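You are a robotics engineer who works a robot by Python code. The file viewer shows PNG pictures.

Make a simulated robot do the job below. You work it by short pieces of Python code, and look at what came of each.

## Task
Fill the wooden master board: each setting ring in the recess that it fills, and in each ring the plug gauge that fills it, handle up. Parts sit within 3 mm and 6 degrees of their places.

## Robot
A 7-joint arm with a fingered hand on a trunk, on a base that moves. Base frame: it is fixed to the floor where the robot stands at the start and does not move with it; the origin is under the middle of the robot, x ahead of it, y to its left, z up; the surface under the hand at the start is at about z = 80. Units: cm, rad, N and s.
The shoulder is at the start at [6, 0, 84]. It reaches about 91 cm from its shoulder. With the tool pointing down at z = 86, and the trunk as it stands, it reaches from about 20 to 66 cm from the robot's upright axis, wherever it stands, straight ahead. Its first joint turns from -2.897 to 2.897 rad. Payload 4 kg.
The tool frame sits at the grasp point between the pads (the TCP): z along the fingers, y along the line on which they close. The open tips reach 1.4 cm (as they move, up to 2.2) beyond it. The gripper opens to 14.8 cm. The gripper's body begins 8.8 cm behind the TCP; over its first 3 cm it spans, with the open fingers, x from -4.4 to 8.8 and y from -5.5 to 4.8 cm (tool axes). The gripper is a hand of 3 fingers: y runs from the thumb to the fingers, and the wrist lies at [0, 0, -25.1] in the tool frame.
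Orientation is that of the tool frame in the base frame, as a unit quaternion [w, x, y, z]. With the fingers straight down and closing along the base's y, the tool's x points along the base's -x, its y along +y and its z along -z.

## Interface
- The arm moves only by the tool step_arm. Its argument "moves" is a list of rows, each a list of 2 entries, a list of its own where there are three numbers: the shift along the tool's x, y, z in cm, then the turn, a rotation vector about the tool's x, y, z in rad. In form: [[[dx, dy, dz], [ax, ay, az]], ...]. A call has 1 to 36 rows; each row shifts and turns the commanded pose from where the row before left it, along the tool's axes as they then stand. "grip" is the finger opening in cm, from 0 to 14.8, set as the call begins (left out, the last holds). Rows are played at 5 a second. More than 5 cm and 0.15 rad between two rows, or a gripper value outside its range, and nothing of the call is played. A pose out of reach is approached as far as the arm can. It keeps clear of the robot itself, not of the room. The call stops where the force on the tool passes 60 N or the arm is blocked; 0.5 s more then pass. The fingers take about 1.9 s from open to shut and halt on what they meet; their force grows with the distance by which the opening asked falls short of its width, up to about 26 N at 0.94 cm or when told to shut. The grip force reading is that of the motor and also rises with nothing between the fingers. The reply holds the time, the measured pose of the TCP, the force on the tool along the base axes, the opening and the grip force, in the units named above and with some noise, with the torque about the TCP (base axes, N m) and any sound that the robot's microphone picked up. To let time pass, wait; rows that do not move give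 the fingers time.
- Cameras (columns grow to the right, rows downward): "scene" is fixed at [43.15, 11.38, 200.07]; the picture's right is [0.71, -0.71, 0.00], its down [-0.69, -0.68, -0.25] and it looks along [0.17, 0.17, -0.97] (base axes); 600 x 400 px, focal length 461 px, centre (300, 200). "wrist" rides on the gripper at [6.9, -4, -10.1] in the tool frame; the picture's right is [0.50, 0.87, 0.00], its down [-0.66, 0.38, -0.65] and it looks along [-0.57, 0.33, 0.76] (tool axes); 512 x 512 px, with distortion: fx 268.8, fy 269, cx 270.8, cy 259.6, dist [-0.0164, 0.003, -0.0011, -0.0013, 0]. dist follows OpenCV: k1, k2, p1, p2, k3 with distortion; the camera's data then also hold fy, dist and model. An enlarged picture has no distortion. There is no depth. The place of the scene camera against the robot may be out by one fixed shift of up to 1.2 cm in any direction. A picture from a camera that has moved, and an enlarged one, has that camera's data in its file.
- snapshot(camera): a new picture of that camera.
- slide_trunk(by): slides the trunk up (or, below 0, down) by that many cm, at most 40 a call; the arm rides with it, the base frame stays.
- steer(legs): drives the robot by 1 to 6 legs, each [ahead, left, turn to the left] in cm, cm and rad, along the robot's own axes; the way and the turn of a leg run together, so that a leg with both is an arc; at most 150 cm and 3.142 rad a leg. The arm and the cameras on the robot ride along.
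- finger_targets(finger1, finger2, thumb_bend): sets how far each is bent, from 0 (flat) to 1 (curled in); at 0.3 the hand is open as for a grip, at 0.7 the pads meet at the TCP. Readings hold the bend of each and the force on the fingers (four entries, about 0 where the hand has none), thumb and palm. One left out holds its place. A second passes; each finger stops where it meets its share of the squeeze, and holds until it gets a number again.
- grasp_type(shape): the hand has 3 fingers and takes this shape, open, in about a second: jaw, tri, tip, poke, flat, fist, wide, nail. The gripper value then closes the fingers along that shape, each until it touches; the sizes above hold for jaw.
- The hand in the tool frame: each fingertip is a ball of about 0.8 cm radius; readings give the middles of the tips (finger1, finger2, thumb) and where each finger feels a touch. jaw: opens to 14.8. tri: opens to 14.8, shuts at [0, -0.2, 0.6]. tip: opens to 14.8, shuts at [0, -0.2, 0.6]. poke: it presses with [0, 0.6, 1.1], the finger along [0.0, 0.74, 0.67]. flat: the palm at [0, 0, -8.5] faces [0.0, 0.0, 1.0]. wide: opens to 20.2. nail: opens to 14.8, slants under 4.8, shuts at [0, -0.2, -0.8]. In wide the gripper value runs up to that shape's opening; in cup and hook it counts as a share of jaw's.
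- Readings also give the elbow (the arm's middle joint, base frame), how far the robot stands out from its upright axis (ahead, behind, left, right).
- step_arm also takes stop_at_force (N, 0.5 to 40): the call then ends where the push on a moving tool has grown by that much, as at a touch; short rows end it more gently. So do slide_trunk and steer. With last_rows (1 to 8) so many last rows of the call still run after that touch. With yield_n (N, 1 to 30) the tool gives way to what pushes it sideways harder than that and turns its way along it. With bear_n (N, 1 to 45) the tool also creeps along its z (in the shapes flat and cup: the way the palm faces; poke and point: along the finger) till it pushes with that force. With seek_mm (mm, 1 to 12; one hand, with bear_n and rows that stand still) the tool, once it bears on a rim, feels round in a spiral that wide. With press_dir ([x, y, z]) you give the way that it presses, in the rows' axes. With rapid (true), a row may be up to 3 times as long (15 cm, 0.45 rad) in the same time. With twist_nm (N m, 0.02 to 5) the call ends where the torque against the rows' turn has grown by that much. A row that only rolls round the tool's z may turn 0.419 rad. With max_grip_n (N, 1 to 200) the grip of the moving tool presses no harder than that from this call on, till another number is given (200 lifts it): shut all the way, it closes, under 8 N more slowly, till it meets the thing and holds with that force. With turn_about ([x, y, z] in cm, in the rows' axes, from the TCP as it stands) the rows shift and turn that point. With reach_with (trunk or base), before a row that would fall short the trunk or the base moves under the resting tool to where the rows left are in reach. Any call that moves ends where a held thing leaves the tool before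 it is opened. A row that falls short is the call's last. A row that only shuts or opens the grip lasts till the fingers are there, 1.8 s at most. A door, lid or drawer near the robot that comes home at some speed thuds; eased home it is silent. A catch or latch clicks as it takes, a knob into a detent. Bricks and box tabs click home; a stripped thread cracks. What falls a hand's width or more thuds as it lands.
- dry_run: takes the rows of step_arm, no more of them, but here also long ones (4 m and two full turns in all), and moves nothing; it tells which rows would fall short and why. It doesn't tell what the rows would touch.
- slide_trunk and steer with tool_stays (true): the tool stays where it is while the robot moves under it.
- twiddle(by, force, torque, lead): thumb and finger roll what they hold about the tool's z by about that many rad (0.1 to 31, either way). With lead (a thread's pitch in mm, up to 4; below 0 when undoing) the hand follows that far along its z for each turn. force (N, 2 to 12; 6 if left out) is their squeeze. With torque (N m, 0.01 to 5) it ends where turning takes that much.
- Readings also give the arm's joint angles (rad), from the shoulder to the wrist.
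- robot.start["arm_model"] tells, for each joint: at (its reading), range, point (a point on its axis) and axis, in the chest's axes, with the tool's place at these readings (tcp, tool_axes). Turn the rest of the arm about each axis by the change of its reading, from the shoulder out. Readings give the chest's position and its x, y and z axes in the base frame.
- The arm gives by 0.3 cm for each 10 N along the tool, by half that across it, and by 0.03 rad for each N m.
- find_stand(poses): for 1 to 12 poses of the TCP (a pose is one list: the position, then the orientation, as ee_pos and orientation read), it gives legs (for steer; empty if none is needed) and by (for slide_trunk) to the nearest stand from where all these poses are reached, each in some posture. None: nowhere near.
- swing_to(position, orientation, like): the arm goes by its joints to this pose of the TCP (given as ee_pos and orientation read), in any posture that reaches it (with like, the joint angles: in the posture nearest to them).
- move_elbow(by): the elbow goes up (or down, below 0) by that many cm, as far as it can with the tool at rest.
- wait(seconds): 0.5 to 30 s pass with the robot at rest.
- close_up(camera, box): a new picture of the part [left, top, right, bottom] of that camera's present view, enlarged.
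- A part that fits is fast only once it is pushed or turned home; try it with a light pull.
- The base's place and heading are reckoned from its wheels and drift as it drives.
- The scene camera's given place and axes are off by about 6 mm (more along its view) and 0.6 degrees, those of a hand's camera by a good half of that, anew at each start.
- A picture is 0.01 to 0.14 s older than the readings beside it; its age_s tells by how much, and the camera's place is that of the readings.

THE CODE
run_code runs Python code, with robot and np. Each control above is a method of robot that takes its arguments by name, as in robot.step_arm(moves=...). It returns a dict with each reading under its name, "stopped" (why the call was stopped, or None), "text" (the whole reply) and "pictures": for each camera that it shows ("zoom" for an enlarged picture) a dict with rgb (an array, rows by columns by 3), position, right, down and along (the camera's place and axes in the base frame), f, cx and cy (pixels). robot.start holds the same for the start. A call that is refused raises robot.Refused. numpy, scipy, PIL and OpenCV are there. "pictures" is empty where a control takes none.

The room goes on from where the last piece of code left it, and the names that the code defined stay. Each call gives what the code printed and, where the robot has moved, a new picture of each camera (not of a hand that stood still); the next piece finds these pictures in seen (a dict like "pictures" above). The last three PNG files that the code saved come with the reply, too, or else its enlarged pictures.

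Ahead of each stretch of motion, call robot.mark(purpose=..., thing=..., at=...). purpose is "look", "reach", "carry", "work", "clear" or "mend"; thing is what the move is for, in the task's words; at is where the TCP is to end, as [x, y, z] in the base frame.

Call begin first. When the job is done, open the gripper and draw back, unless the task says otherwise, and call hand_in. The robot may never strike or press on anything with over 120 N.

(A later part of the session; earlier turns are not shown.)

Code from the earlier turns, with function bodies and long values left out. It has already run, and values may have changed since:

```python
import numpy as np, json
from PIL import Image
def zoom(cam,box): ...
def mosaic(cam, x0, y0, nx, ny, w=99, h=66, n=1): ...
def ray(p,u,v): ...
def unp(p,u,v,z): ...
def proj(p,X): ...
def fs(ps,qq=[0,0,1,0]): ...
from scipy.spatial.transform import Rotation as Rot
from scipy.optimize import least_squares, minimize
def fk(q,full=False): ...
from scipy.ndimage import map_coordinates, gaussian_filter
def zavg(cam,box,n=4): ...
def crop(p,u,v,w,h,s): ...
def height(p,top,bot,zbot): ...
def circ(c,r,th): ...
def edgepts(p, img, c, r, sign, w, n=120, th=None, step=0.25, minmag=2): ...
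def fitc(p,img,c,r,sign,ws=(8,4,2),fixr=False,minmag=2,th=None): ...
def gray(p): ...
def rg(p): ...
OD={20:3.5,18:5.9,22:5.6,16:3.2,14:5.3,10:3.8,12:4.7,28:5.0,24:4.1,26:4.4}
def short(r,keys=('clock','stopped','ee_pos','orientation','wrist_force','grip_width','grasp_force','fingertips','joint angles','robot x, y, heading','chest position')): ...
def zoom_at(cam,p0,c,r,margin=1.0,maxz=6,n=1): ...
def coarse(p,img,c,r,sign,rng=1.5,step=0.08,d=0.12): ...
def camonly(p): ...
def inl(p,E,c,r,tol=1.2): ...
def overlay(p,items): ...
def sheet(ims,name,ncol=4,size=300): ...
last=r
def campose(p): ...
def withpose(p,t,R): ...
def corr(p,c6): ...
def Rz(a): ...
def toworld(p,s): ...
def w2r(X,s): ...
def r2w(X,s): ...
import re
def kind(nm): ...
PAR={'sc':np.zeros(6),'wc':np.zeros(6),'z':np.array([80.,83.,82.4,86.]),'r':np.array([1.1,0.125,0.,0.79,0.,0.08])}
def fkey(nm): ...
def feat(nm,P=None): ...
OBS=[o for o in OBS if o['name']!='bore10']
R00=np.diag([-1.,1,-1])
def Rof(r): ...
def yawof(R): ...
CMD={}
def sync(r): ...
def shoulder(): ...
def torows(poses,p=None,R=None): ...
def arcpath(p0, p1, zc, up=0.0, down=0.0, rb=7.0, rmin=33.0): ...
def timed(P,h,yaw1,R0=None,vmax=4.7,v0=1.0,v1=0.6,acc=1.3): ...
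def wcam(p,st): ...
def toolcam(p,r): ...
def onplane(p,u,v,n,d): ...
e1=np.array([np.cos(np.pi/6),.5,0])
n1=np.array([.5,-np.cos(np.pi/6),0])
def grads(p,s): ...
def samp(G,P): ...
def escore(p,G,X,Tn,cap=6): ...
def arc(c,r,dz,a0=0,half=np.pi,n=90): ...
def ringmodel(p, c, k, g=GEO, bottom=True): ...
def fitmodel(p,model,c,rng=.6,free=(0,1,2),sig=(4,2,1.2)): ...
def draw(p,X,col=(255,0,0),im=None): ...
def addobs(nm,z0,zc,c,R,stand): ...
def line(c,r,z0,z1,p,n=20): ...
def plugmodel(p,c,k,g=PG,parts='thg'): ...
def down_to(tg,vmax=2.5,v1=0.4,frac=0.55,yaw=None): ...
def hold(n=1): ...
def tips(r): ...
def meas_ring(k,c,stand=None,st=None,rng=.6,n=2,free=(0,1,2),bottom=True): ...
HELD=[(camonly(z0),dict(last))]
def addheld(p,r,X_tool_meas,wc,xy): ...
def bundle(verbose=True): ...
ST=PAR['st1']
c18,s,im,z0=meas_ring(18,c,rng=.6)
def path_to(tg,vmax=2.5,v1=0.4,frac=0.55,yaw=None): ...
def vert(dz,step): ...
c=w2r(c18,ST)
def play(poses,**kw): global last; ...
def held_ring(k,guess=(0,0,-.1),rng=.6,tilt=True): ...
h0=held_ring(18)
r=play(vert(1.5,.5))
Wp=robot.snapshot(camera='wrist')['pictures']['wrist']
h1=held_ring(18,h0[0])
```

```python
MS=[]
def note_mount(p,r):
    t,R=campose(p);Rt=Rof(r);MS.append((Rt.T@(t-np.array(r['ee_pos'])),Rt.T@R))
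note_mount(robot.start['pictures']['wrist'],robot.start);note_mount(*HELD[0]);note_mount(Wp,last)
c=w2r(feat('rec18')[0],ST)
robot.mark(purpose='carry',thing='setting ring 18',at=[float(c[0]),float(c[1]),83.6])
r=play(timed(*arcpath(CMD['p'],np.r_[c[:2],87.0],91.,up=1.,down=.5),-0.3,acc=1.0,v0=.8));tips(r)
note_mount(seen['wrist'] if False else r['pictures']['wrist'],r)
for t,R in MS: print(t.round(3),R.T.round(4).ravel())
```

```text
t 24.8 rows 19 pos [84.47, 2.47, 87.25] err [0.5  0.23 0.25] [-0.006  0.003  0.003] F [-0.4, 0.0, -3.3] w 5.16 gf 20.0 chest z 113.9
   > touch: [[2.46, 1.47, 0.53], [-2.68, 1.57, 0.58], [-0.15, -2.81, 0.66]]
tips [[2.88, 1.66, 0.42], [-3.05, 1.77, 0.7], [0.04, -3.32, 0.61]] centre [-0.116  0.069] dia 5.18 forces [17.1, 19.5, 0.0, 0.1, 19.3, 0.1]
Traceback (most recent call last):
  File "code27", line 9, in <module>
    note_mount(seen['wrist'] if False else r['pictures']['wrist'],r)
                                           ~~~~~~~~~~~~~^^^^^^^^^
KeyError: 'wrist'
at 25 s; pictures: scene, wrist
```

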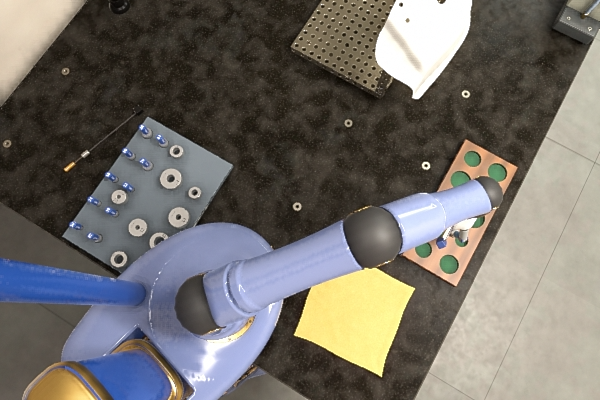

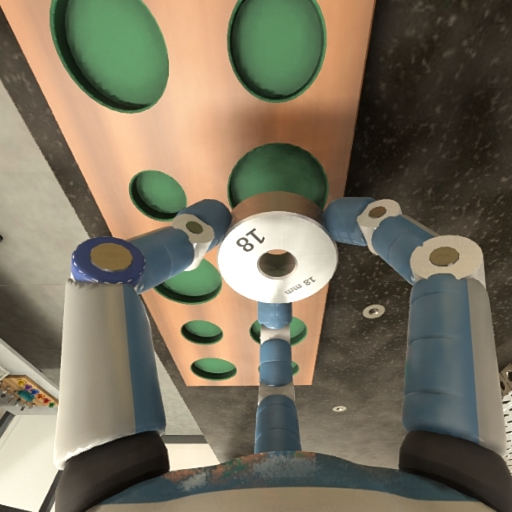

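```python
def snap():
    global Wp
    Wp=robot.snapshot(camera='wrist')['pictures']['wrist'];note_mount(Wp,last);return Wp
snap()
for t,R in MS: print(t.round(3),R.T.round(4).ravel())
def visible(p,c,R,frac=.5):
    if (c-p['position'])@p['along']<3: return False
    P=proj(p,circ(c,R,np.linspace(0,6.28,24)));return ((P>3)&(P<509)).all(1).mean()>=frac
def board_fix(st,stand=None,maxd=26,rng=.9,skip=(),show=True,first=None):
    # returns a function world->measured (in the frame of wcam(.,st)) for board points
    pw=wcam(Wp,st);data=[];ims=[];offs=[]
    ks=[k for k in OD if k not in skip and visible(pw,*feat('rec%d'%k)) and np.linalg.norm(feat('rec%d'%k)[0][:2]-pw['position'][:2])<maxd]
    for k in ks:
        c,R=feat('rec%d'%k);z0=zoom_at('wrist',pw,c,R,margin=.5+rng*.7);z=wcam(z0,st);g=rg(z)
        c1,s=coarse(z,g,c,R,1,rng=rng,step=.05,d=.06);data.append([k,z0,z,g,c1-c,s])
    S_=np.array([d[5] for d in data]);D=np.array([d[4] for d in data]);good=S_>=.55*S_.max();d0=np.median(D[good],axis=0)
    C0=np.mean([feat('rec%d'%d[0])[0] for d in data],axis=0);x=np.r_[d0,0,0,0]
    mv=lambda X,x:(X-C0)@Rot.from_rotvec(x[3:]).as_matrix().T+C0+x[:3]
    for w in(.22,.08,.04):
        EE=[]
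        for k,z0,z,g,_,s in data:
            c,R=feat('rec%d'%k);c=mv(c,x);px=np.linalg.norm(c-z['position'])/z['f']
            E,m,th=edgepts(z,g,c,R,1,max(w/px,2.5),minmag=6)
            if len(E):
                # wood must lie just outside
                Po=proj(z,circ(c,R+w+.08,th));ok=map_coordinates(g,[Po[:,1],Po[:,0]],order=1,mode='nearest')>22;E=E[ok]
            EE.append(E)
        def f(x):
            out=[]
            for (k,z0,z,g,_,s),E in zip(data,EE):
                if len(E)==0: continue
                c,R=feat('rec%d'%k);c=mv(c,x);X=unp(z,E[:,0],E[:,1],c[2]);out.append((np.linalg.norm(X[:,:2]-c[:2],axis=1)-R)/(w/4))
            f.out=out;return np.concatenate(out+[x[3:5]/.001,[x[5]/.01,x[2]/.1]])
        x=least_squares(f,x,loss='cauchy').x
    f(x);print('board',x.round(3),'pts',{d[0]:len(E) for d,E in zip(data,EE)},'med res',round(np.median(np.abs(np.concatenate(f.out)))*w/4,4))
    for (k,z0,z,g,_,s),E in zip(data,EE):
        c,R=feat('rec%d'%k);c=mv(c,x);ims.append(draw(z,circ(c,R,np.linspace(0,6.28,300)),(255,255,0)))
        if stand is not None and len(E)>30:
            X=unp(z,E[:,0],E[:,1],c[2]);E=E[np.abs(np.linalg.norm(X[:,:2]-c[:2],axis=1)-R)<.05]
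            OBS.append(dict(cam='wrist',stand=stand,name='rec%d'%k,p=camonly(z0),E=E))
    board_fix.ims=ims;board_fix.x=x
    return lambda X:mv(np.asarray(X,float),x)
bf=board_fix(ST,stand=1)
tcp=r2w(last['ee_pos'],ST)
c1,s,im,z0=meas_ring(18,tcp+[0,0,.2]);print('ring',c1.round(3),s,'recess',bf(feat('rec18')[0]).round(3),'tcp',tcp.round(3))
sheet(board_fix.ims+[im],'a.png',4,384)
bundle();ST=PAR['st1']
```

```text
[  6.94   -4.001 -10.178] [ 0.4996  0.8662 -0.0042 -0.6566  0.3756 -0.6541 -0.565   0.3295  0.7564]
[  7.018  -3.866 -10.119] [ 0.5008  0.8656 -0.0014 -0.6553  0.3783 -0.6538 -0.5654  0.3284  0.7567]
[  6.981  -3.908 -10.139] [ 0.4994  0.8663  0.0023 -0.6552  0.3795 -0.6533 -0.5669  0.3247  0.7571]
[  6.957  -4.02  -10.138] [ 0.5002  0.8659 -0.0008 -0.6567  0.3786 -0.6524 -0.5646  0.3268  0.7579]
board [-0.284  0.014 -0.101  0.     0.002 -0.001] pts {20: 0, 18: 71, 22: 67, 16: 101, 14: 74, 10: 120, 12: 88, 24: 89} med res 0.005
ring [84.936  2.301 87.428] 2.0415503445874243 recess [83.949  2.196 82.06 ] tcp [84.73   2.402 87.25 ]
sc [-0.0076  0.0019  0.0015 -0.4012 -0.5554 -0.6957] sd [0.0021 0.002  0.003  0.2614 0.2971 0.1749]
wc [ 0.0017 -0.0006  0.0064 -0.4559 -0.511  -0.1728] sd [0.0012 0.0018 0.0021 0.0888 0.0866 0.0726]
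z [79.9352 83.4404 82.1473 86.2626] sd [0.1082 0.0495 0.1076 0.0571]
r [ 1.1058  0.1478 -0.0019  0.8018 -0.0047  0.08  ] sd [0.0032 0.0054 0.0045 0.0029 0.0032 0.03  ]
st0 [-0. -0.  0.] sd [0.001 0.001 0.   ]
st1 [ 0.4953 -0.0298 -0.0048] sd [0.1381 0.1385 0.0024]
views [[ 0.     0.001  0.001 -0.002 -0.007  0.006]
 [-0.    -0.     0.001  0.021 -0.041  0.001]
 [ 0.     0.    -0.     0.017 -0.09  -0.02 ]
 [-0.    -0.001  0.    -0.052  0.037 -0.01 ]
 [ 0.001 -0.     0.001  0.063  0.027  0.058]
 [-0.002  0.    -0.001 -0.04   0.092 -0.005]]
rms 0.008 0.011 [('ring18', None, 0.024), ('top24', 1, 0.019), ('top28', 1, 0.019), ('ring14', None, 0.019), ('ring22', None, 0.019)]
at 25 s; pictures: a.png
```

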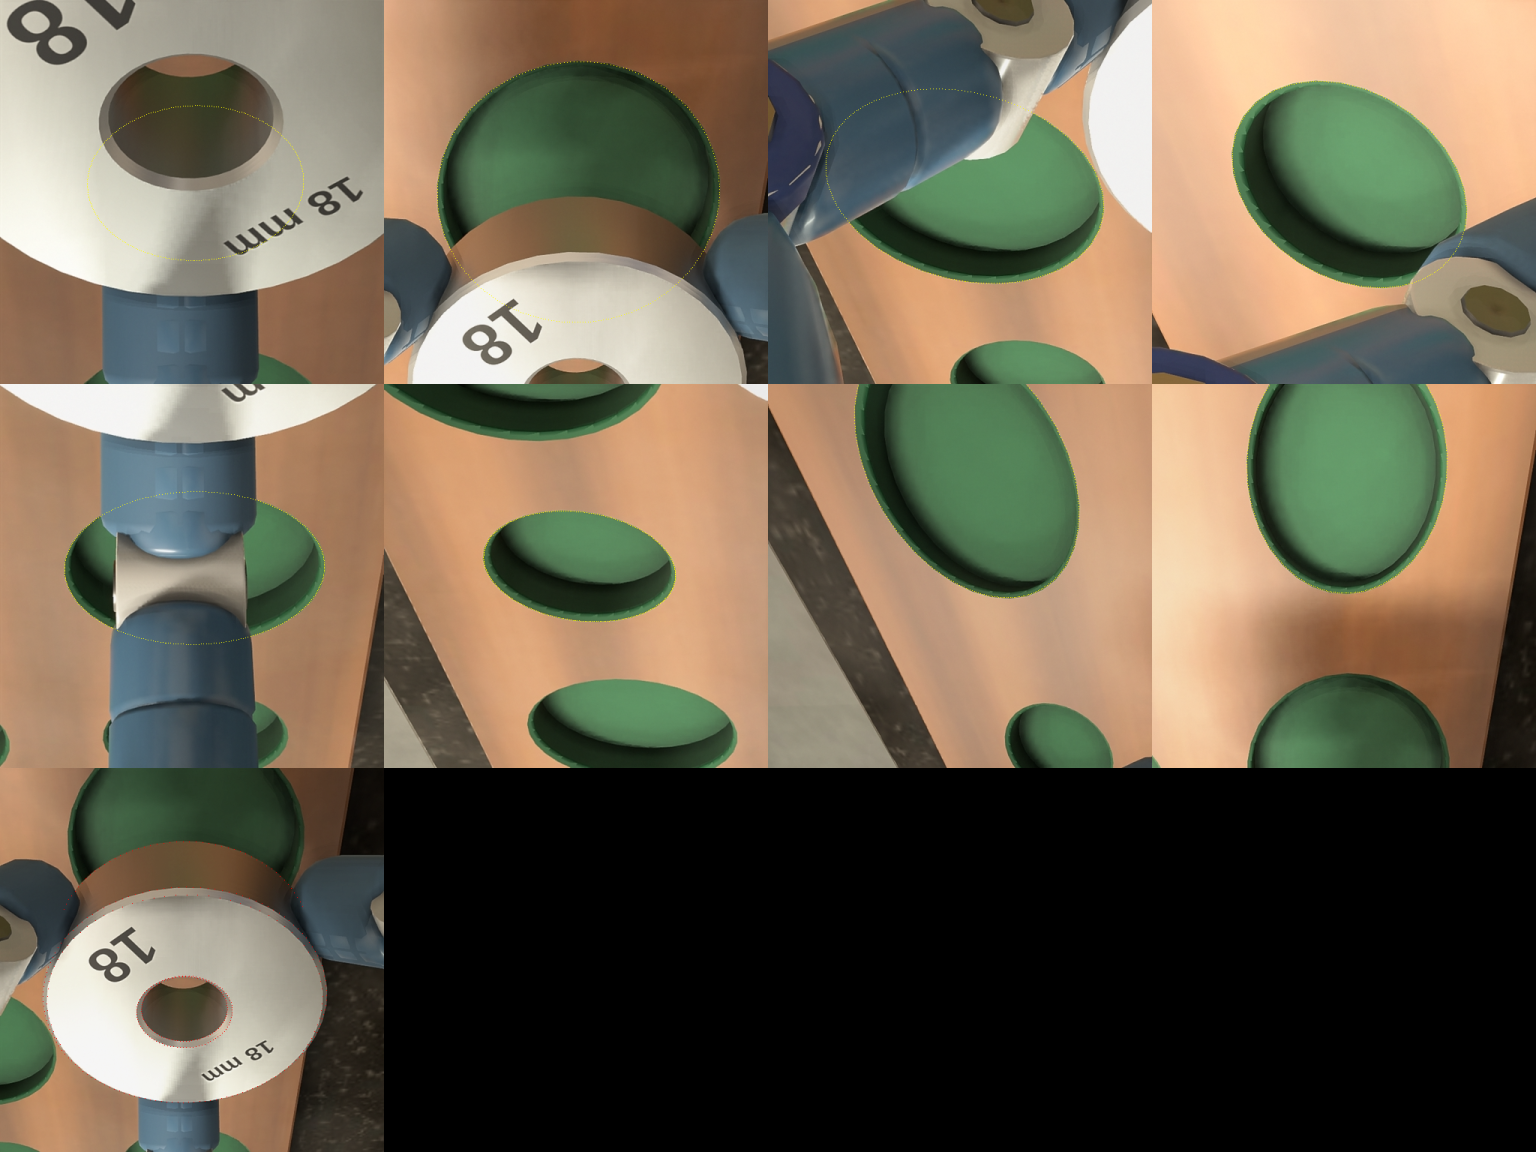

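```python
TM=np.array([6.95,-3.98,-10.14])
def rel_ring(k,st=None,stand=None,skip=(),rng=.9):
    st=ST if st is None else st
    snap();bf=board_fix(st,stand=stand,skip=skip,rng=rng);tcp=r2w(last['ee_pos'],st)
    c1,s,im,z0=meas_ring(k,tcp+[0,0,.2],st=st,rng=.5);rc=bf(feat('rec%d'%k)[0]);d=(rc-(c1-[0,0,2.]))@Rz(st[2])
    print('ring',k,'score',round(s,2),'ring-tcp',(c1-tcp).round(2),'need (bottom to rim)',d.round(3));rel_ring.ims=board_fix.ims+[im];return d
d=rel_ring(18)
r=play(path_to(CMD['p']+[d[0]+.25,d[1]+.1,d[2]+.7],vmax=1.5,frac=.7))
d=rel_ring(18);sheet(rel_ring.ims,'a.png',4,384)
```

```text
board [-0.101  0.018 -0.081  0.001  0.002 -0.001] pts {20: 0, 18: 71, 22: 66, 16: 101, 14: 74, 10: 120, 12: 88, 24: 89} med res 0.0036
ring 18 score 2.04 ring-tcp [ 0.23 -0.09  0.17] need (bottom to rim) [-1.002 -0.109 -3.345]
t 25.7 rows 3 pos [83.48, 2.37, 84.34] err [ 0.26  0.14 -0.02] [-0.006  0.003  0.003] F [-0.2, 1.0, -4.1] w 5.16 gf 20.4 chest z 113.9
   > touch: [[2.5, 1.46, 0.52], [-2.69, 1.55, 0.53], [-0.15, -2.82, 0.64]]
board [-0.18  -0.032 -0.003  0.001  0.    -0.001] pts {20: 69, 18: 0, 22: 92, 16: 54, 14: 78, 10: 120, 12: 109, 24: 120} med res 0.0044
ring 18 score 2.2 ring-tcp [ 0.2 -0.2  0.3] need (bottom to rim) [-0.06   0.046 -0.494]
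at 26 s; pictures: scene, wrist, a.png
```

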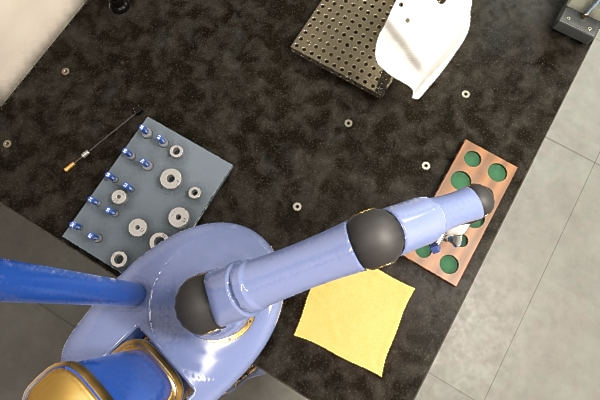

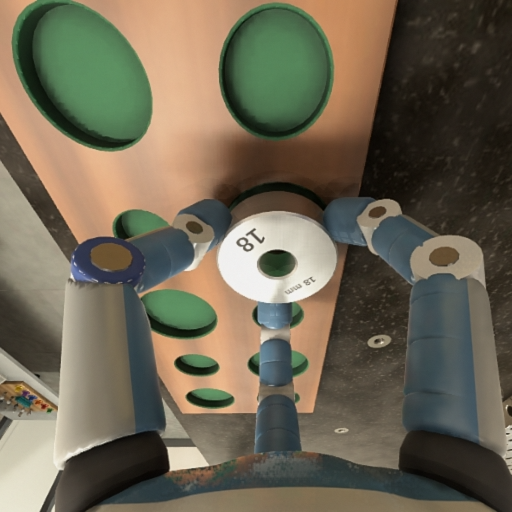

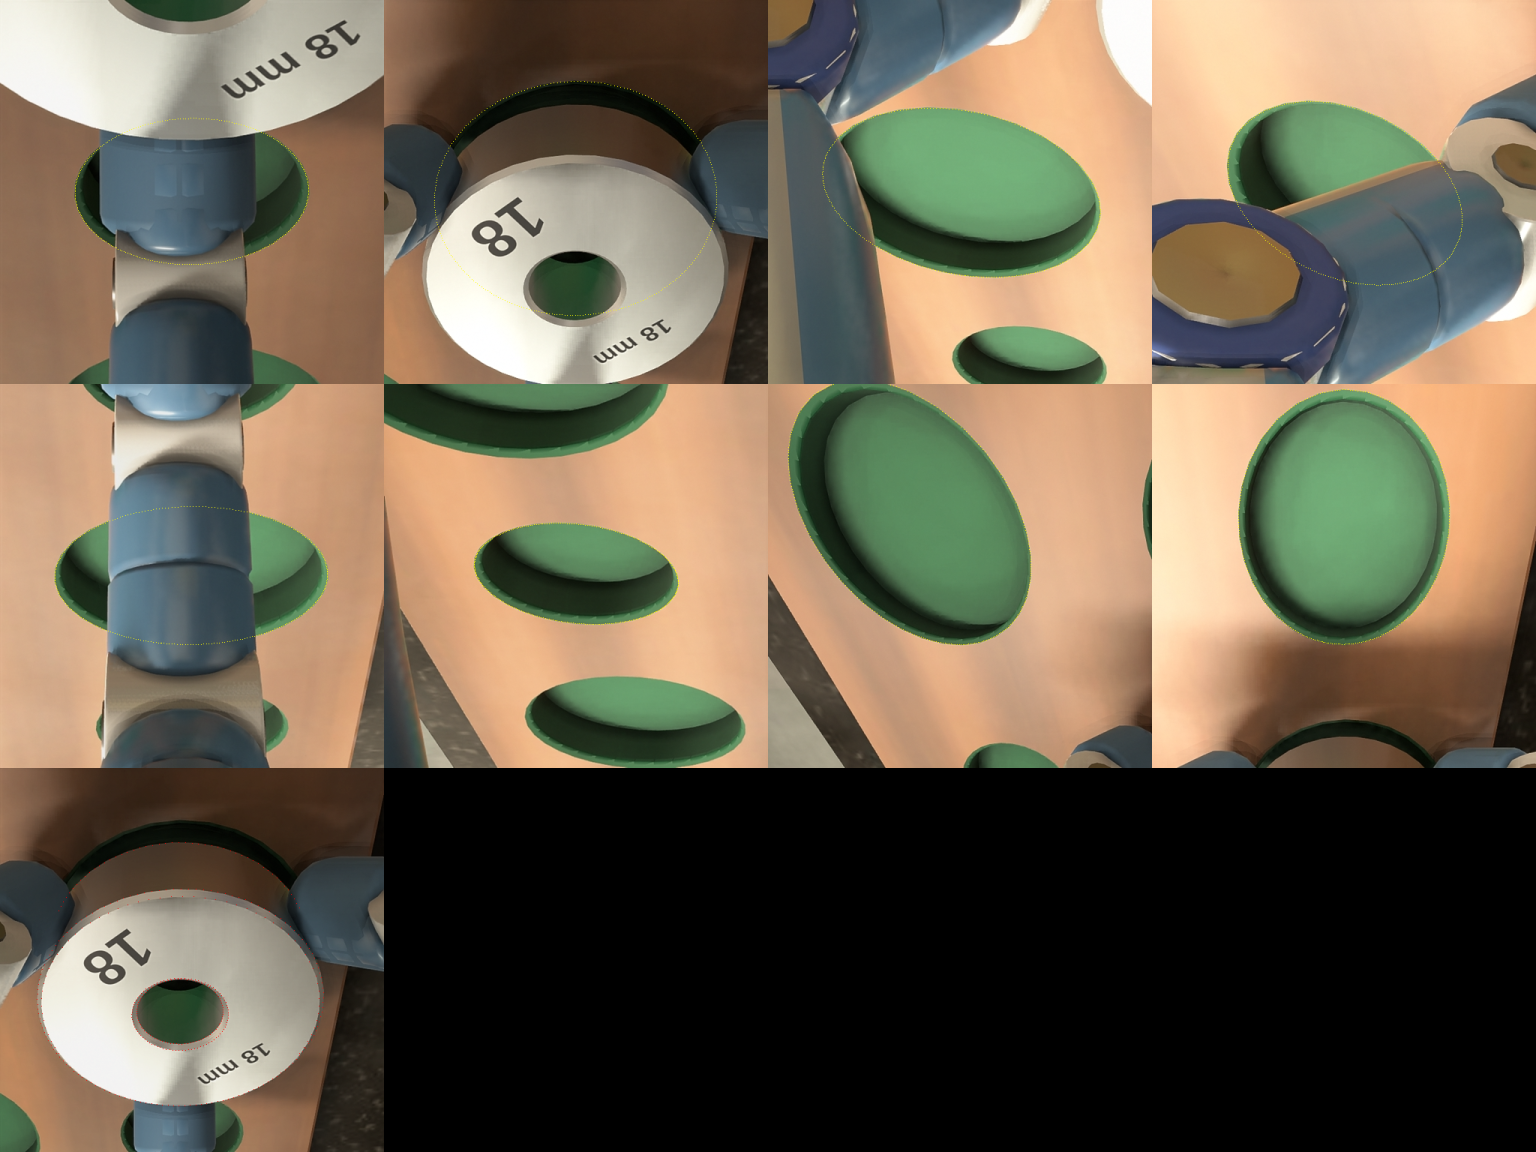

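```python
def steps(d,step,frac=.5):
    d=np.array(d,float);n=int(np.ceil(abs(d[2])/step));return [(CMD['p']+[d[0]*min((i+1)/n/frac,1),d[1]*min((i+1)/n/frac,1),d[2]*(i+1)/n],CMD['R'].copy()) for i in range(n)]
r=play(steps([d[0],d[1],d[2]-.45],.2),stop_at_force=4);tips(r)
d=rel_ring(18);sheet(rel_ring.ims[-1:],'a.png',1,512)
```

```text
t 27.5 rows 5 pos [83.51, 2.39, 83.72] err [0.35 0.11 0.  ] [-0.006  0.003  0.003] F [0.9, -1.2, -4.1] w 5.15 gf 20.6 chest z 113.9
   > touch: [[2.53, 1.35, 0.48], [-2.74, 1.47, 0.51], [-0.03, -2.79, 0.55]]
   > stopped in row 5: the force on the tool changed by as much as was asked; the commanded pose now lies on the row's line, as far along as the tool got
tips [[2.86, 1.69, 0.5], [-3.05, 1.77, 0.7], [0.04, -3.32, 0.61]] centre [-0.118  0.067] dia 5.18 forces [16.9, 20.2, 0.1, 0.0, 20.0, 0.0]
board [-0.055 -0.137 -0.017  0.001 -0.     0.   ] pts {20: 71, 18: 0, 22: 85, 16: 42, 14: 79, 10: 120, 12: 89, 24: 114} med res 0.0052
ring 18 score 2.23 ring-tcp [ 0.23 -0.23  0.25] need (bottom to rim) [-0.003 -0.047  0.158]
at 27 s; pictures: scene, wrist, a.png
```

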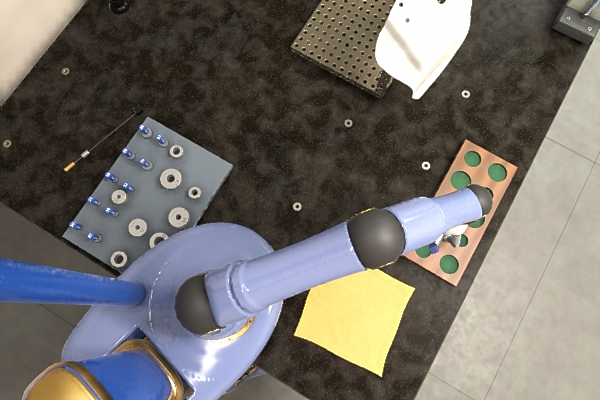

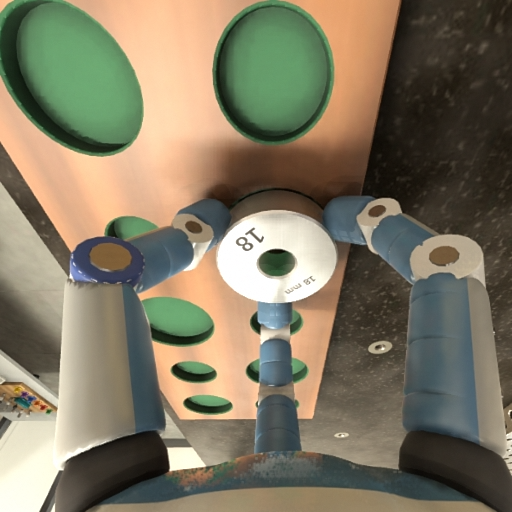

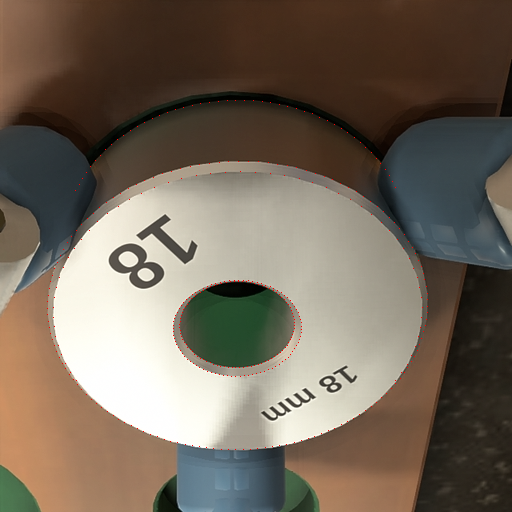

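```python
robot.mark(purpose='clear',thing='setting ring 18',at=[float(v) for v in CMD['p']])
r=play(hold(1),grip=6.5);tips(r)
def seat_ring(k,st=None,skip=()):
    st=ST if st is None else st
    snap();bf=board_fix(st,skip=tuple(skip)+(k,));rc=bf(feat('rec%d'%k)[0])
    z0=zoom_at('wrist',wcam(Wp,st),rc+[0,0,.8],OD[k]/2,margin=1.1,n=2);z=wcam(z0,st)
    res=[fitmodel(z,lambda c:ringmodel(z,c,k,bottom=False),rc+[0,0,h],rng=.25) for h in(.8,1.1,1.5,1.9)];c1,s=max(res,key=lambda t:t[1])
    print('ring',k,'top centre minus recess centre',(c1-rc).round(3),'score',round(s,2));return c1-rc,draw(z,ringmodel(z,c1,k,bottom=False)[0])
d,im=seat_ring(18);Image.fromarray(im).save('a.png')
```

```text
t 28.7 rows 1 pos [83.39, 2.53, 83.83] err [0.23 0.25 0.11] [-0.004  0.001  0.005] F [0.3, -0.1, 0.6] w 6.6 gf 0.2 chest z 113.9
   > mean force: [0.13, -0.12, -0.05]
   > touch: [-, [-3.47, 2.27, 1.49], -]
tips [[3.46, 2.01, 0.49], [-3.6, 2.12, 0.59], [0.0, -4.1, 0.54]] centre [-0.102 -0.007] dia 6.59 forces [0.0, 0.8, 0.1, 0.1, 0.1, 0.0]
board [-0.16  -0.092 -0.043 -0.001  0.001 -0.002] pts {20: 72, 22: 97, 16: 37, 14: 80, 10: 120, 12: 90, 24: 120} med res 0.0042
ring 18 top centre minus recess centre [-0.039 -0.018  1.085] score 2.27
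at 29 s; pictures: scene, wrist, a.png
```

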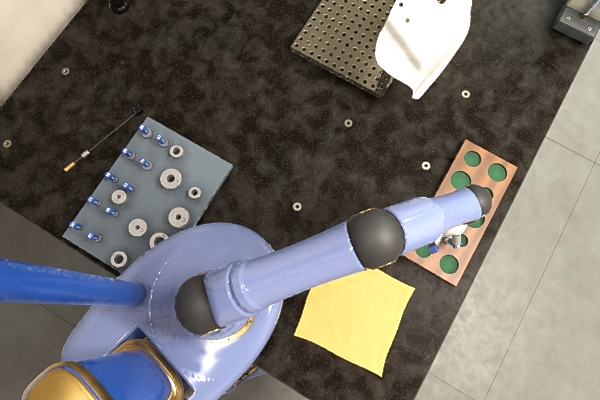

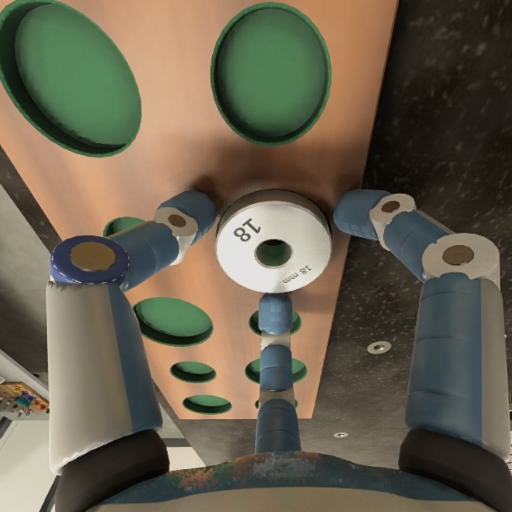

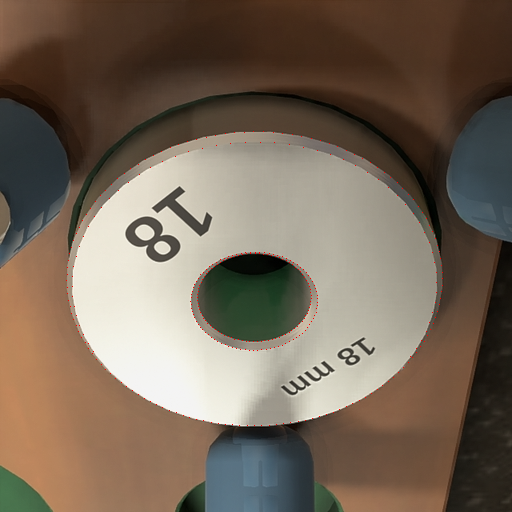

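```python
bf=board_fix(ST,skip=(18,))
for k in(24,12,22):
    c,R=feat('rec%d'%k);c=bf(c);z=wcam(zoom_at('wrist',wcam(Wp,ST),c,R,margin=.6,n=2),ST);G=grads(z,1.5);v=c-z['position'];a=np.arctan2(v[1],v[0])
    for rr in (OD[k]/2+.05,):
        hs=np.arange(.0,1.4,.02);s=[escore(z,G,*arc(c,rr,-h,a,.9)).mean() for h in hs];print(k,[(round(float(hs[i]),2),round(float(s[i]),2)) for i in range(1,len(hs)-1) if s[i]>s[i-1] and s[i]>s[i+1] and s[i]>.5])
def mountcam(p):
    t,R=campose(p);RM=Rot.from_matrix(np.array([m[1] for m in MS])).mean().as_matrix();tm=np.mean([m[0] for m in MS],axis=0)
    return corr(withpose(p,tm,RM),PAR['wc'])
tc=mountcam(Wp);print(tc['position'])
for nm,(u,v),off in [('knuckle',(459,256),1.1),('distal',(393,207),.95)]:
    X=onplane(tc,u,v,n1,off);print(nm,(X@e1).round(2),X[2].round(2))
STATE={k:dict(ring='tray',plug='tray') for k in OD};STATE[18]['ring']='board'
def obstacles(excl=()):
    O=[]
    for k,s in STATE.items():
        if ('ring',k) not in excl:
            c=feat(('ring%d' if s['ring']=='tray' else 'rec%d')%k)[0];O.append((c[:2],OD[k]/2,83.54 if s['ring']=='tray' else 83.25,'ring%d'%k))
        if ('plug',k) not in excl:
            c=feat(('top%d' if s['plug']=='tray' else 'rec%d')%k)[0];top=86.35 if s['plug']=='tray' else 87.3
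            O+=[(c[:2],.8,top,'plug%d'%k),(c[:2],k/20,top-3.4,'plug%d'%k)]
    return O
def clearance(p,yaw,opening,excl=()):
    rt=opening/2+.8;ch=np.array([[rt,-.6,1.0],[rt+1.7,2.1,1.15],[max(rt+2.3,5.6),5.2,1.3],[4.5,9,1.4]]);s=np.linspace(0,3,25)
    Q=np.c_[[np.interp(s,range(4),ch[:,j]) for j in range(3)]].T;best=(99,None)
    for a in np.radians([30,150,270])+yaw:
        X=np.c_[p[0]+Q[:,0]*np.cos(a),p[1]+Q[:,0]*np.sin(a)];zz=p[2]+Q[:,1]
        for c,R,top,nm in obstacles(excl):
            dh=np.linalg.norm(X-c,axis=1)-R;dv=np.maximum(zz-top,0);dd=(np.hypot(np.maximum(dh,0),dv)+np.minimum(dh,0)*(dv==0)-Q[:,2]).min()
            if dd<best[0]:best=(round(float(dd),2),nm)
    return best
def table(p,opening,excl,ys=np.arange(-60,61,10)): print([(int(y),clearance(p,np.radians(y),opening,excl)[0]) for y in ys])
for k in(16,12,24,20):
    print('ring',k);table(np.r_[feat('ring%d'%k)[0][:2],83.4],OD[k]+1.1,[('ring',k)]);table(np.r_[feat('rec%d'%k)[0][:2],83.7],OD[k]+.6,[('ring',k)])
```

```text
board [-0.161 -0.092 -0.043 -0.001  0.001 -0.002] pts {20: 72, 22: 97, 16: 37, 14: 80, 10: 120, 12: 90, 24: 120} med res 0.0042
24 [(0.12, 2.02), (0.7, 1.24), (0.86, 1.07), (1.02, 0.9)]
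12 [(0.12, 1.77), (0.78, 0.95), (0.94, 1.83), (1.12, 1.51)]
22 [(0.12, 2.22), (0.74, 1.05), (0.94, 2.26)]
[ 7.16051065 -4.66202407 -9.94595747]
knuckle 5.94 -4.49
distal 5.31 -1.1
ring 16
[(-60, 0.32), (-50, 0.14), (-40, 0.15), (-30, 0.35), (-20, 0.73), (-10, 1.24), (0, 1.84), (10, 1.33), (20, 0.82), (30, 0.45), (40, 0.27), (50, 0.27), (60, 0.32)]
[(-60, 0.49), (-50, 0.36), (-40, 0.38), (-30, 0.55), (-20, 0.85), (-10, 1.27), (0, 1.77), (10, 2.29), (20, 2.15), (30, 1.63), (40, 1.15), (50, 0.76), (60, 0.49)]
ring 12
[(-60, 0.88), (-50, 0.4), (-40, 0.42), (-30, 0.94), (-20, 0.51), (-10, -0.12), (0, -0.57), (10, -0.73), (20, -0.67), (30, -0.32), (40, 0.25), (50, 0.94), (60, 0.88)]
[(-60, 3.09), (-50, 3.71), (-40, 4.4), (-30, 5.03), (-20, 4.32), (-10, 3.63), (0, 3.02), (10, 2.54), (20, 2.23), (30, 2.14), (40, 2.26), (50, 2.59), (60, 3.09)]
ring 24
[(-60, 1.36), (-50, 1.38), (-40, 1.8), (-30, 1.77), (-20, 1.45), (-10, 1.37), (0, 1.54), (10, 1.65), (20, 1.3), (30, 1.19), (40, 1.33), (50, 1.71), (60, 1.36)]
[(-60, 1.31), (-50, 0.77), (-40, 0.31), (-30, -0.01), (-20, -0.16), (-10, -0.14), (0, 0.06), (10, 0.42), (20, 0.91), (30, 1.47), (40, 2.07), (50, 1.91), (60, 1.31)]
ring 20
[(-60, -1.21), (-50, -1.88), (-40, -1.03), (-30, -0.17), (-20, 0.5), (-10, 1.06), (0, 1.63), (10, 1.54), (20, 1.52), (30, 0.94), (40, 0.39), (50, -0.35), (60, -1.21)]
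[(-60, 0.3), (-50, 0.61), (-40, 1.05), (-30, 1.56), (-20, 2.11), (-10, 1.96), (0, 1.42), (10, 0.92), (20, 0.51), (30, 0.24), (40, 0.1), (50, 0.12), (60, 0.3)]
at 29 s; pictures: 446_zoom.png, 447_zoom.png, 448_zoom.png
```

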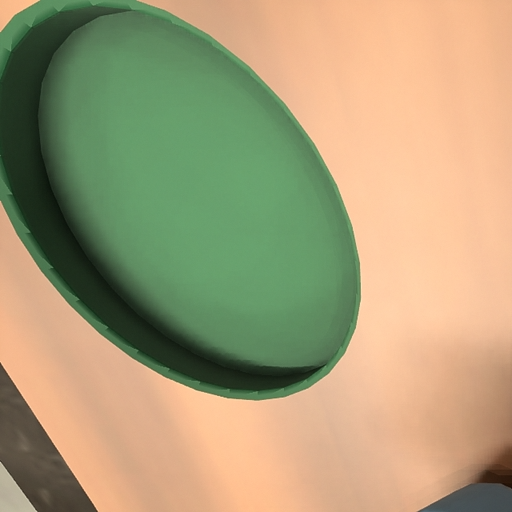

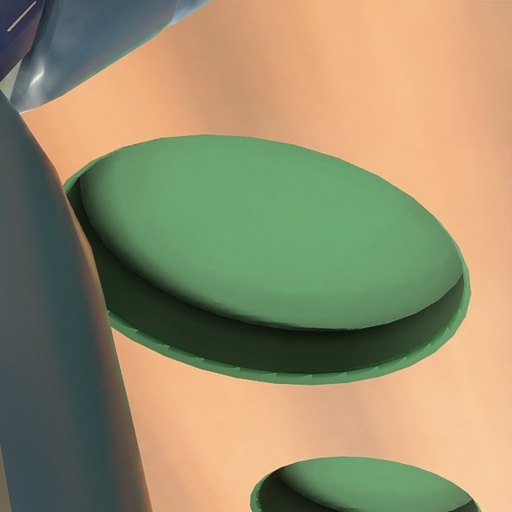

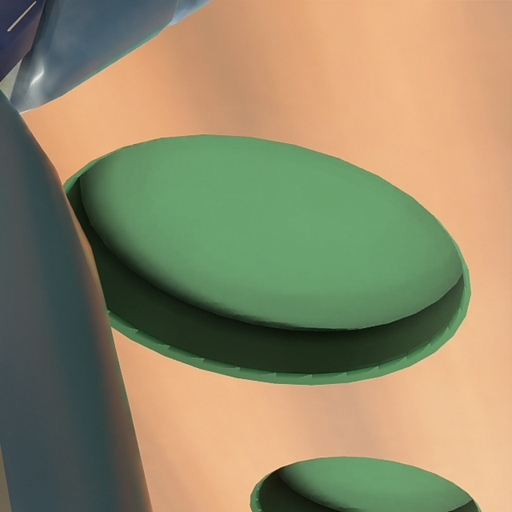

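```python
def pathclear(poses,opening,excl=(),st=None,skip0=0):
    st=ST if st is None else st
    L=[(clearance(r2w(P,st),yawof(Q)+st[2],opening,excl),i) for i,(P,Q) in enumerate(poses) if i>=skip0];return min(L,key=lambda t:t[0][0])
def travel(tg,yaw,zc,up,down=1.0,excl=(),grip=None,acc=1.2,v0=.9,**kw):
    ps=timed(*arcpath(CMD['p'],np.array(tg,float),zc,up=up,down=down),yaw,acc=acc,v0=v0,v1=.25)
    cl=pathclear(ps,max(last['grip_width'],grip or 0),excl);dr=robot.dry_run(moves=torows(ps))['text'].split('\n')[0]
    print('path clearance',cl,'|',dr);assert cl[0][0]>.15 and dr.startswith('every row')
    return play(ps,**({} if grip is None else dict(grip=grip)),**kw)
def tray_ring(k,stand=None,rng=.6):
    snap();c=feat('ring%d'%k)[0]+[0,0,.1];c1,s,im,z0=meas_ring(k,c,stand=stand,rng=rng);tray_ring.im=im
    cam=w2r(wcam(Wp,ST)['position'],ST);tcp=cam-CMD['R']@mountcam(Wp)['position'];tcp=(tcp+np.array(last['ee_pos']))/2
    d=w2r(c1,ST)-tcp;print('ring',k,'seen-model',(c1-c).round(2),'score',round(s,2),'from tcp',d.round(2));assert s>1.1
    return c1,d
def reach_ring(k,yaw,prev=()):
    c=w2r(feat('ring%d'%k)[0],ST)
    robot.mark(purpose='reach',thing='setting ring %d'%k,at=[float(c[0]),float(c[1]),83.4])
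    travel([c[0],c[1],87.5],np.radians(yaw),91,up=2.0,excl=prev)
reach_ring(16,0,[('ring',18)])
c1,d=tray_ring(16,stand=1);Image.fromarray(tray_ring.im).save('a.png')
```

```text
path clearance ((3.19, 'ring16'), 19) | every row is in reach
t 33.1 rows 20 pos [44.95, 53.26, 87.37] err [ 0.03  0.12 -0.13] [-0.008  0.     0.006] F [-0.2, 0.2, -0.4] w 6.47 gf 0.0 chest z 113.9
ring 16 seen-model [-0.04 -0.14  0.01] score 1.67 from tcp [-0.03 -0.21 -3.87]
at 33 s; pictures: scene, wrist, a.png
```

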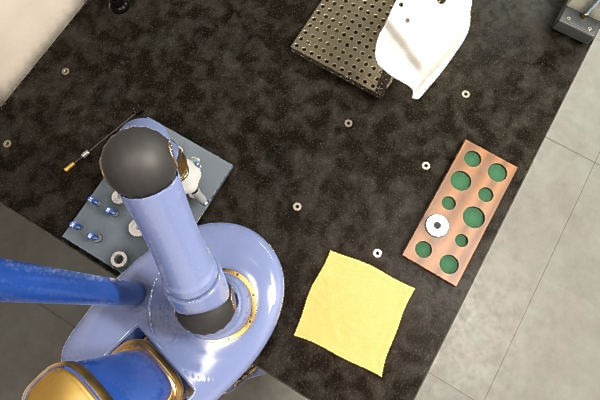

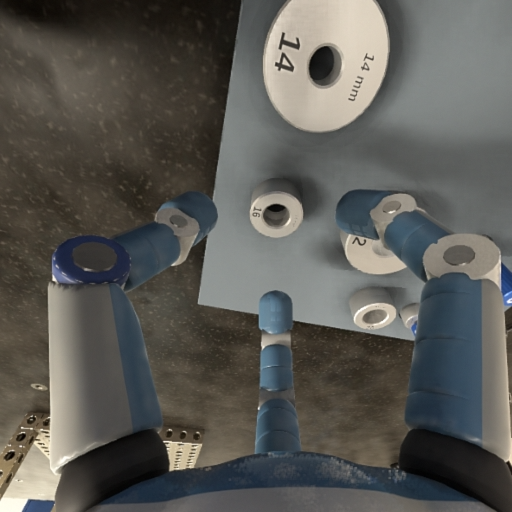

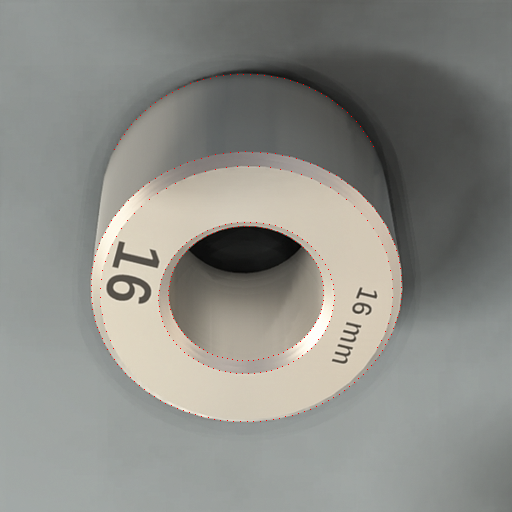

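```python
def retrim(w=.7):
    e=Rot.from_matrix(Rof(last)@CMD['R'].T).as_rotvec()
    if np.linalg.norm(e)>.004: CMD['R']=Rot.from_rotvec(e*w).as_matrix()@CMD['R']
def grab_ring(k,d,below=.05,force=18):
    retrim();tg=CMD['p']+d-[0,0,below]
    print('clearance',clearance(r2w(tg,ST),yawof(CMD['R']),OD[k]+1.1,[('ring',k)]))
    r=play(path_to(tg,vmax=1.5,v1=.25,frac=.5),grip=OD[k]+1.1)
    snap();h=held_ring2(k);dz=-below-h[2]
    print('ring top in tool before closing',h.round(2))
    # tool z points down: top at h[2]; want h[2]=-below
    corr_=float(np.clip(-(h[2]+below),-.4,.4));ps=hold(1) if abs(corr_)<.08 else vert(corr_,1)+[(CMD['p']+[0,0,corr_],CMD['R'].copy())]*2
    r=play(ps,grip=max(OD[k]-1.9,0),max_grip_n=force);tips(r)
    snap();h=held_ring2(k);print('ring top in tool',h.round(2));return h
FLIP=np.diag([-1.,1,-1])
def upcam(p): t,R=campose(mountcam(p));return withpose(p,FLIP@t,FLIP@R)
def held_ring2(k,guess=(0,0,0),rng=.5):
    c=FLIP@np.array(guess,float);z0=zoom_at('wrist',upcam(Wp),c-[0,0,.6],OD[k]/2,margin=1.0,n=2);z=upcam(z0)
    c1,s=fitmodel(z,lambda c:ringmodel(z,c,k),c,rng=rng);held_ring2.im=draw(z,ringmodel(z,c1,k)[0]);assert s>1.0,s;return FLIP@c1
h=grab_ring(16,d);Image.fromarray(held_ring2.im).save('a.png')
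```

```text
clearance (1.8, 'ring14')
t 34.3 rows 4 pos [44.94, 52.83, 83.71] err [ 0.06 -0.09  0.13] [0.004 0.002 0.002] F [-0.1, -0.4, 0.2] w 4.16 gf 0.1 chest z 113.9
ring top in tool before closing [-0.06 -0.22  0.17]
t 35.3 rows 3 pos [44.99, 52.88, 83.35] err [ 0.11 -0.04 -0.02] [0.004 0.002 0.002] F [0.2, 0.1, -0.2] w 2.92 gf 18.1 chest z 113.9
   > mean force: [-0.18, -0.02, 0.52]
   > touch: [[1.34, 0.77, 0.45], [-1.28, 0.78, 0.5], [0.01, -1.64, 0.48]]
tips [[1.86, 1.0, 0.5], [-1.74, 1.02, 0.5], [0.03, -2.12, 0.47]] centre [ 0.054 -0.038] dia 2.57 forces [14.8, 14.7, 0.1, 0.0, 14.1, 0.0]
ring top in tool [-0.02 -0.21 -0.23]
at 35 s; pictures: scene, wrist, a.png
```

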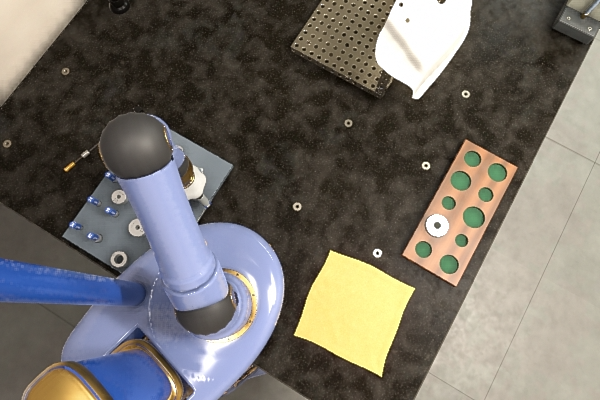

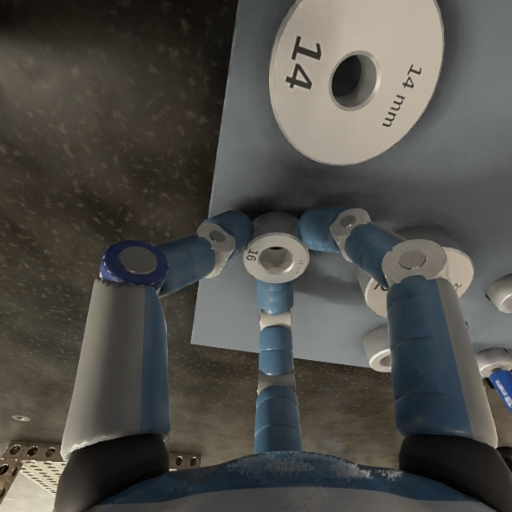

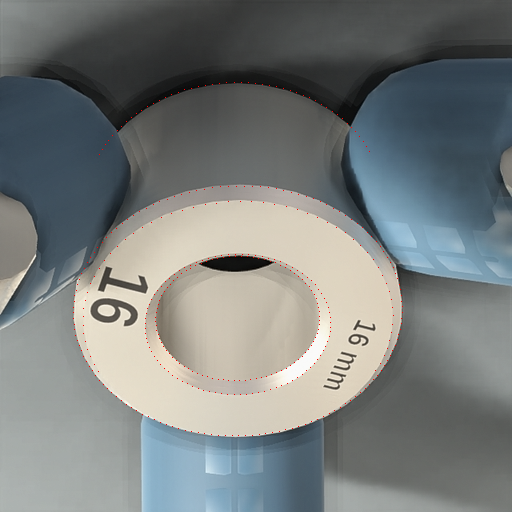

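```python
def travel(tg,yaw,zc,up,down=1.0,excl=(),grip=None,acc=1.2,v0=.9,settle=0,**kw):
    retrim()
    ps=timed(*arcpath(CMD['p'],np.array(tg,float),zc,up=up,down=down),yaw,acc=acc,v0=v0,v1=.25);ps+=[ps[-1]]*settle
    cl=pathclear(ps,max(last['grip_width'],grip or 0),excl);dr=robot.dry_run(moves=torows(ps))['text'].split('\n')[0]
    print('path clearance',cl,'|',dr);assert cl[0][0]>.15 and dr.startswith('every row')
    return play(ps,**({} if grip is None else dict(grip=grip)),**kw)
def filled(): return tuple(k for k in OD if STATE[k]['ring']=='board')
def carry_ring(k,yaw,h,gap=1.2,zc=91):
    c=w2r(feat('rec%d'%k)[0],ST);Q=Rz(np.radians(yaw))@R00;o=Q@h
    robot.mark(purpose='carry',thing='setting ring %d'%k,at=[float(c[0]),float(c[1]),83.7])
    r=travel([c[0]-o[0],c[1]-o[1],c[2]+gap+2+h[2]],np.radians(yaw),zc,up=2.5,down=1.5,excl=[('ring',k)],acc=1.0,v0=.7,settle=1);tips(r)
    assert not r['stopped']
    d=rel_ring(k,skip=filled());sheet(rel_ring.ims,'a.png',5,300);return d
d=carry_ring(16,10,h)
```

```text
path clearance ((2.34, 'ring14'), 0) | every row is in reach
t 40.5 rows 24 pos [85.53, -4.77, 84.98] err [ 0.01 -0.04 -0.13] [-0.002  0.002  0.002] F [-0.7, 0.8, -2.4] w 2.97 gf 17.7 chest z 113.95
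   > touch: [[1.28, 0.82, 0.49], [-1.35, 0.83, 0.49], [0.02, -1.51, 0.47]]
tips [[1.85, 1.03, 0.51], [-1.74, 1.02, 0.5], [-0.12, -2.02, 0.51]] centre [0.058 0.026] dia 2.51 forces [15.4, 16.0, 0.0, 0.1, 13.5, 0.0]
board [-0.031 -0.051  0.117  0.     0.     0.   ] pts {20: 120, 22: 65, 16: 37, 14: 70, 10: 120, 12: 120, 24: 89} med res 0.0054
ring 16 score 1.83 ring-tcp [ 0.18 -0.18  0.34] need (bottom to rim) [-0.16  -0.041 -1.061]
at 41 s; pictures: scene, wrist, a.png
```

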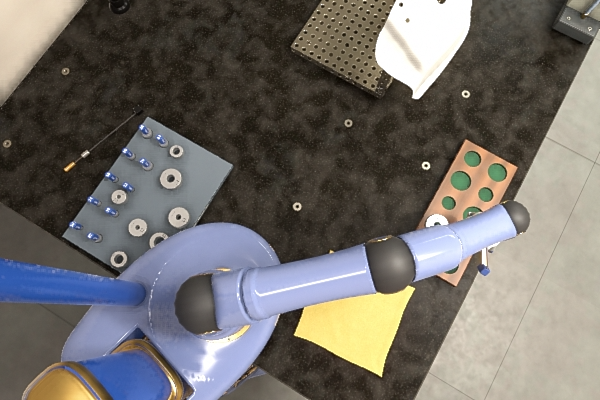

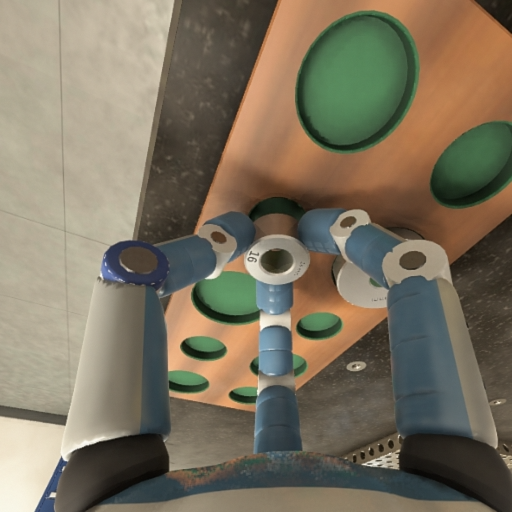

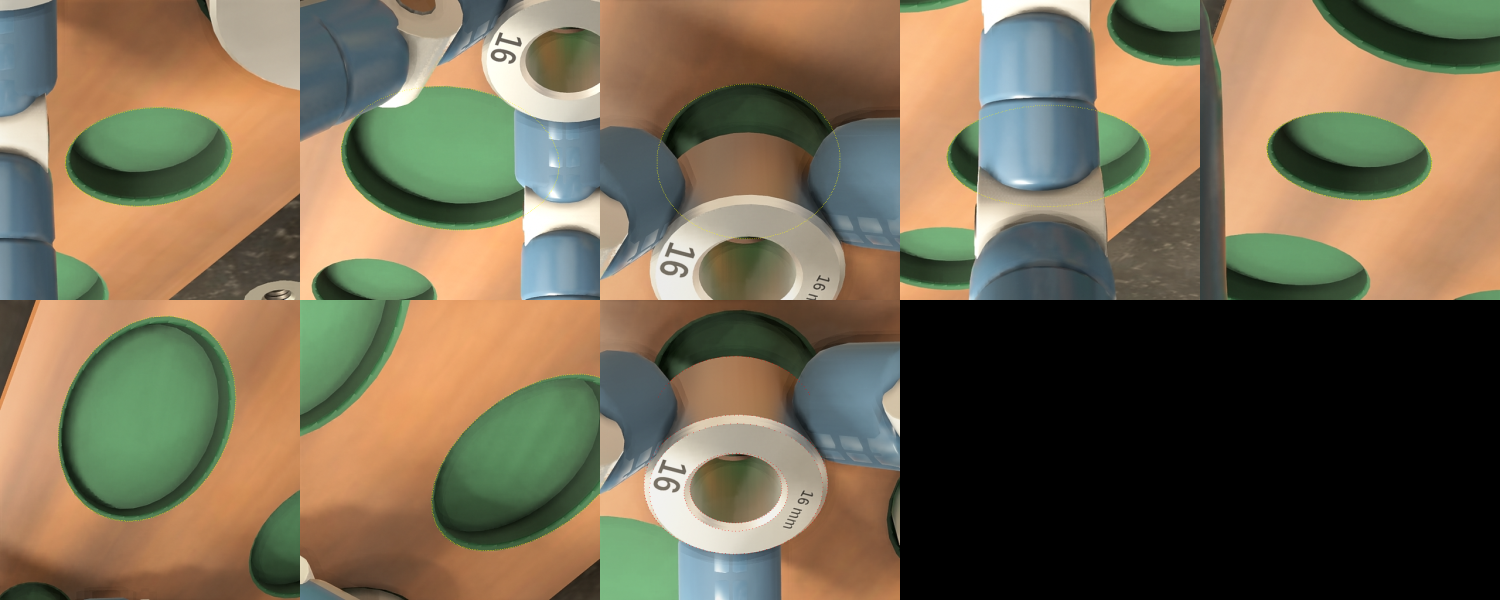

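```python
def set_ring(k,d,extra=.5,opening=.6):
    r=play(steps([d[0],d[1],d[2]-extra],.25,frac=.45),stop_at_force=4)
    d=rel_ring(k,skip=filled())
    ok=np.hypot(d[0],d[1])<.11 and d[2]>.08
    if not ok:
        print('NOT IN');sheet(rel_ring.ims,'a.png',5,300);return d
    robot.mark(purpose='clear',thing='setting ring %d'%k,at=[float(v) for v in CMD['p']])
    r=play(hold(1),grip=OD[k]+opening)
    d,im=seat_ring(k,skip=filled());Image.fromarray(im).save('a.png')
    if d[2]<1.2: STATE[k]['ring']='board'
    else: print('NOT SEATED')
    return d
d=set_ring(16,d)
```

```text
t 42.7 rows 7 pos [85.37, -4.81, 83.6] err [ 0.01 -0.04  0.  ] [-0.002  0.002 -0.   ] F [0.5, -0.2, 1.0] w 2.96 gf 18.0 chest z 113.95
   > touch: [[1.46, 0.79, 0.52], [-1.35, 0.9, 0.5], [-0.05, -1.52, 0.43]]
   > stopped in row 7: the force on the tool changed by as much as was asked; the commanded pose now lies on the row's line, as far along as the tool got
board [-0.078 -0.057  0.065  0.001  0.002  0.   ] pts {20: 120, 22: 87, 16: 23, 14: 70, 10: 120, 12: 120, 24: 75} med res 0.0051
ring 16 score 1.83 ring-tcp [ 0.13 -0.17  0.32] need (bottom to rim) [ 0.    -0.015  0.292]
t 44.1 rows 1 pos [85.36, -4.81, 83.59] err [ 0.   -0.04 -0.01] [-0.002  0.002  0.002] F [-0.6, -1.4, 0.5] w 3.91 gf 0.1 chest z 113.95
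   > mean force: [0.08, -0.12, 1.64]
   > touch: [[1.83, 1.5, 1.43], [-1.9, 1.44, 1.4], -]
board [-0.082 -0.06   0.058  0.001  0.002  0.   ] pts {20: 120, 22: 86, 14: 72, 10: 120, 12: 120, 24: 75} med res 0.0043
ring 16 top centre minus recess centre [-0.011 -0.021  1.08 ] score 1.92
at 44 s; pictures: scene, wrist, a.png
```

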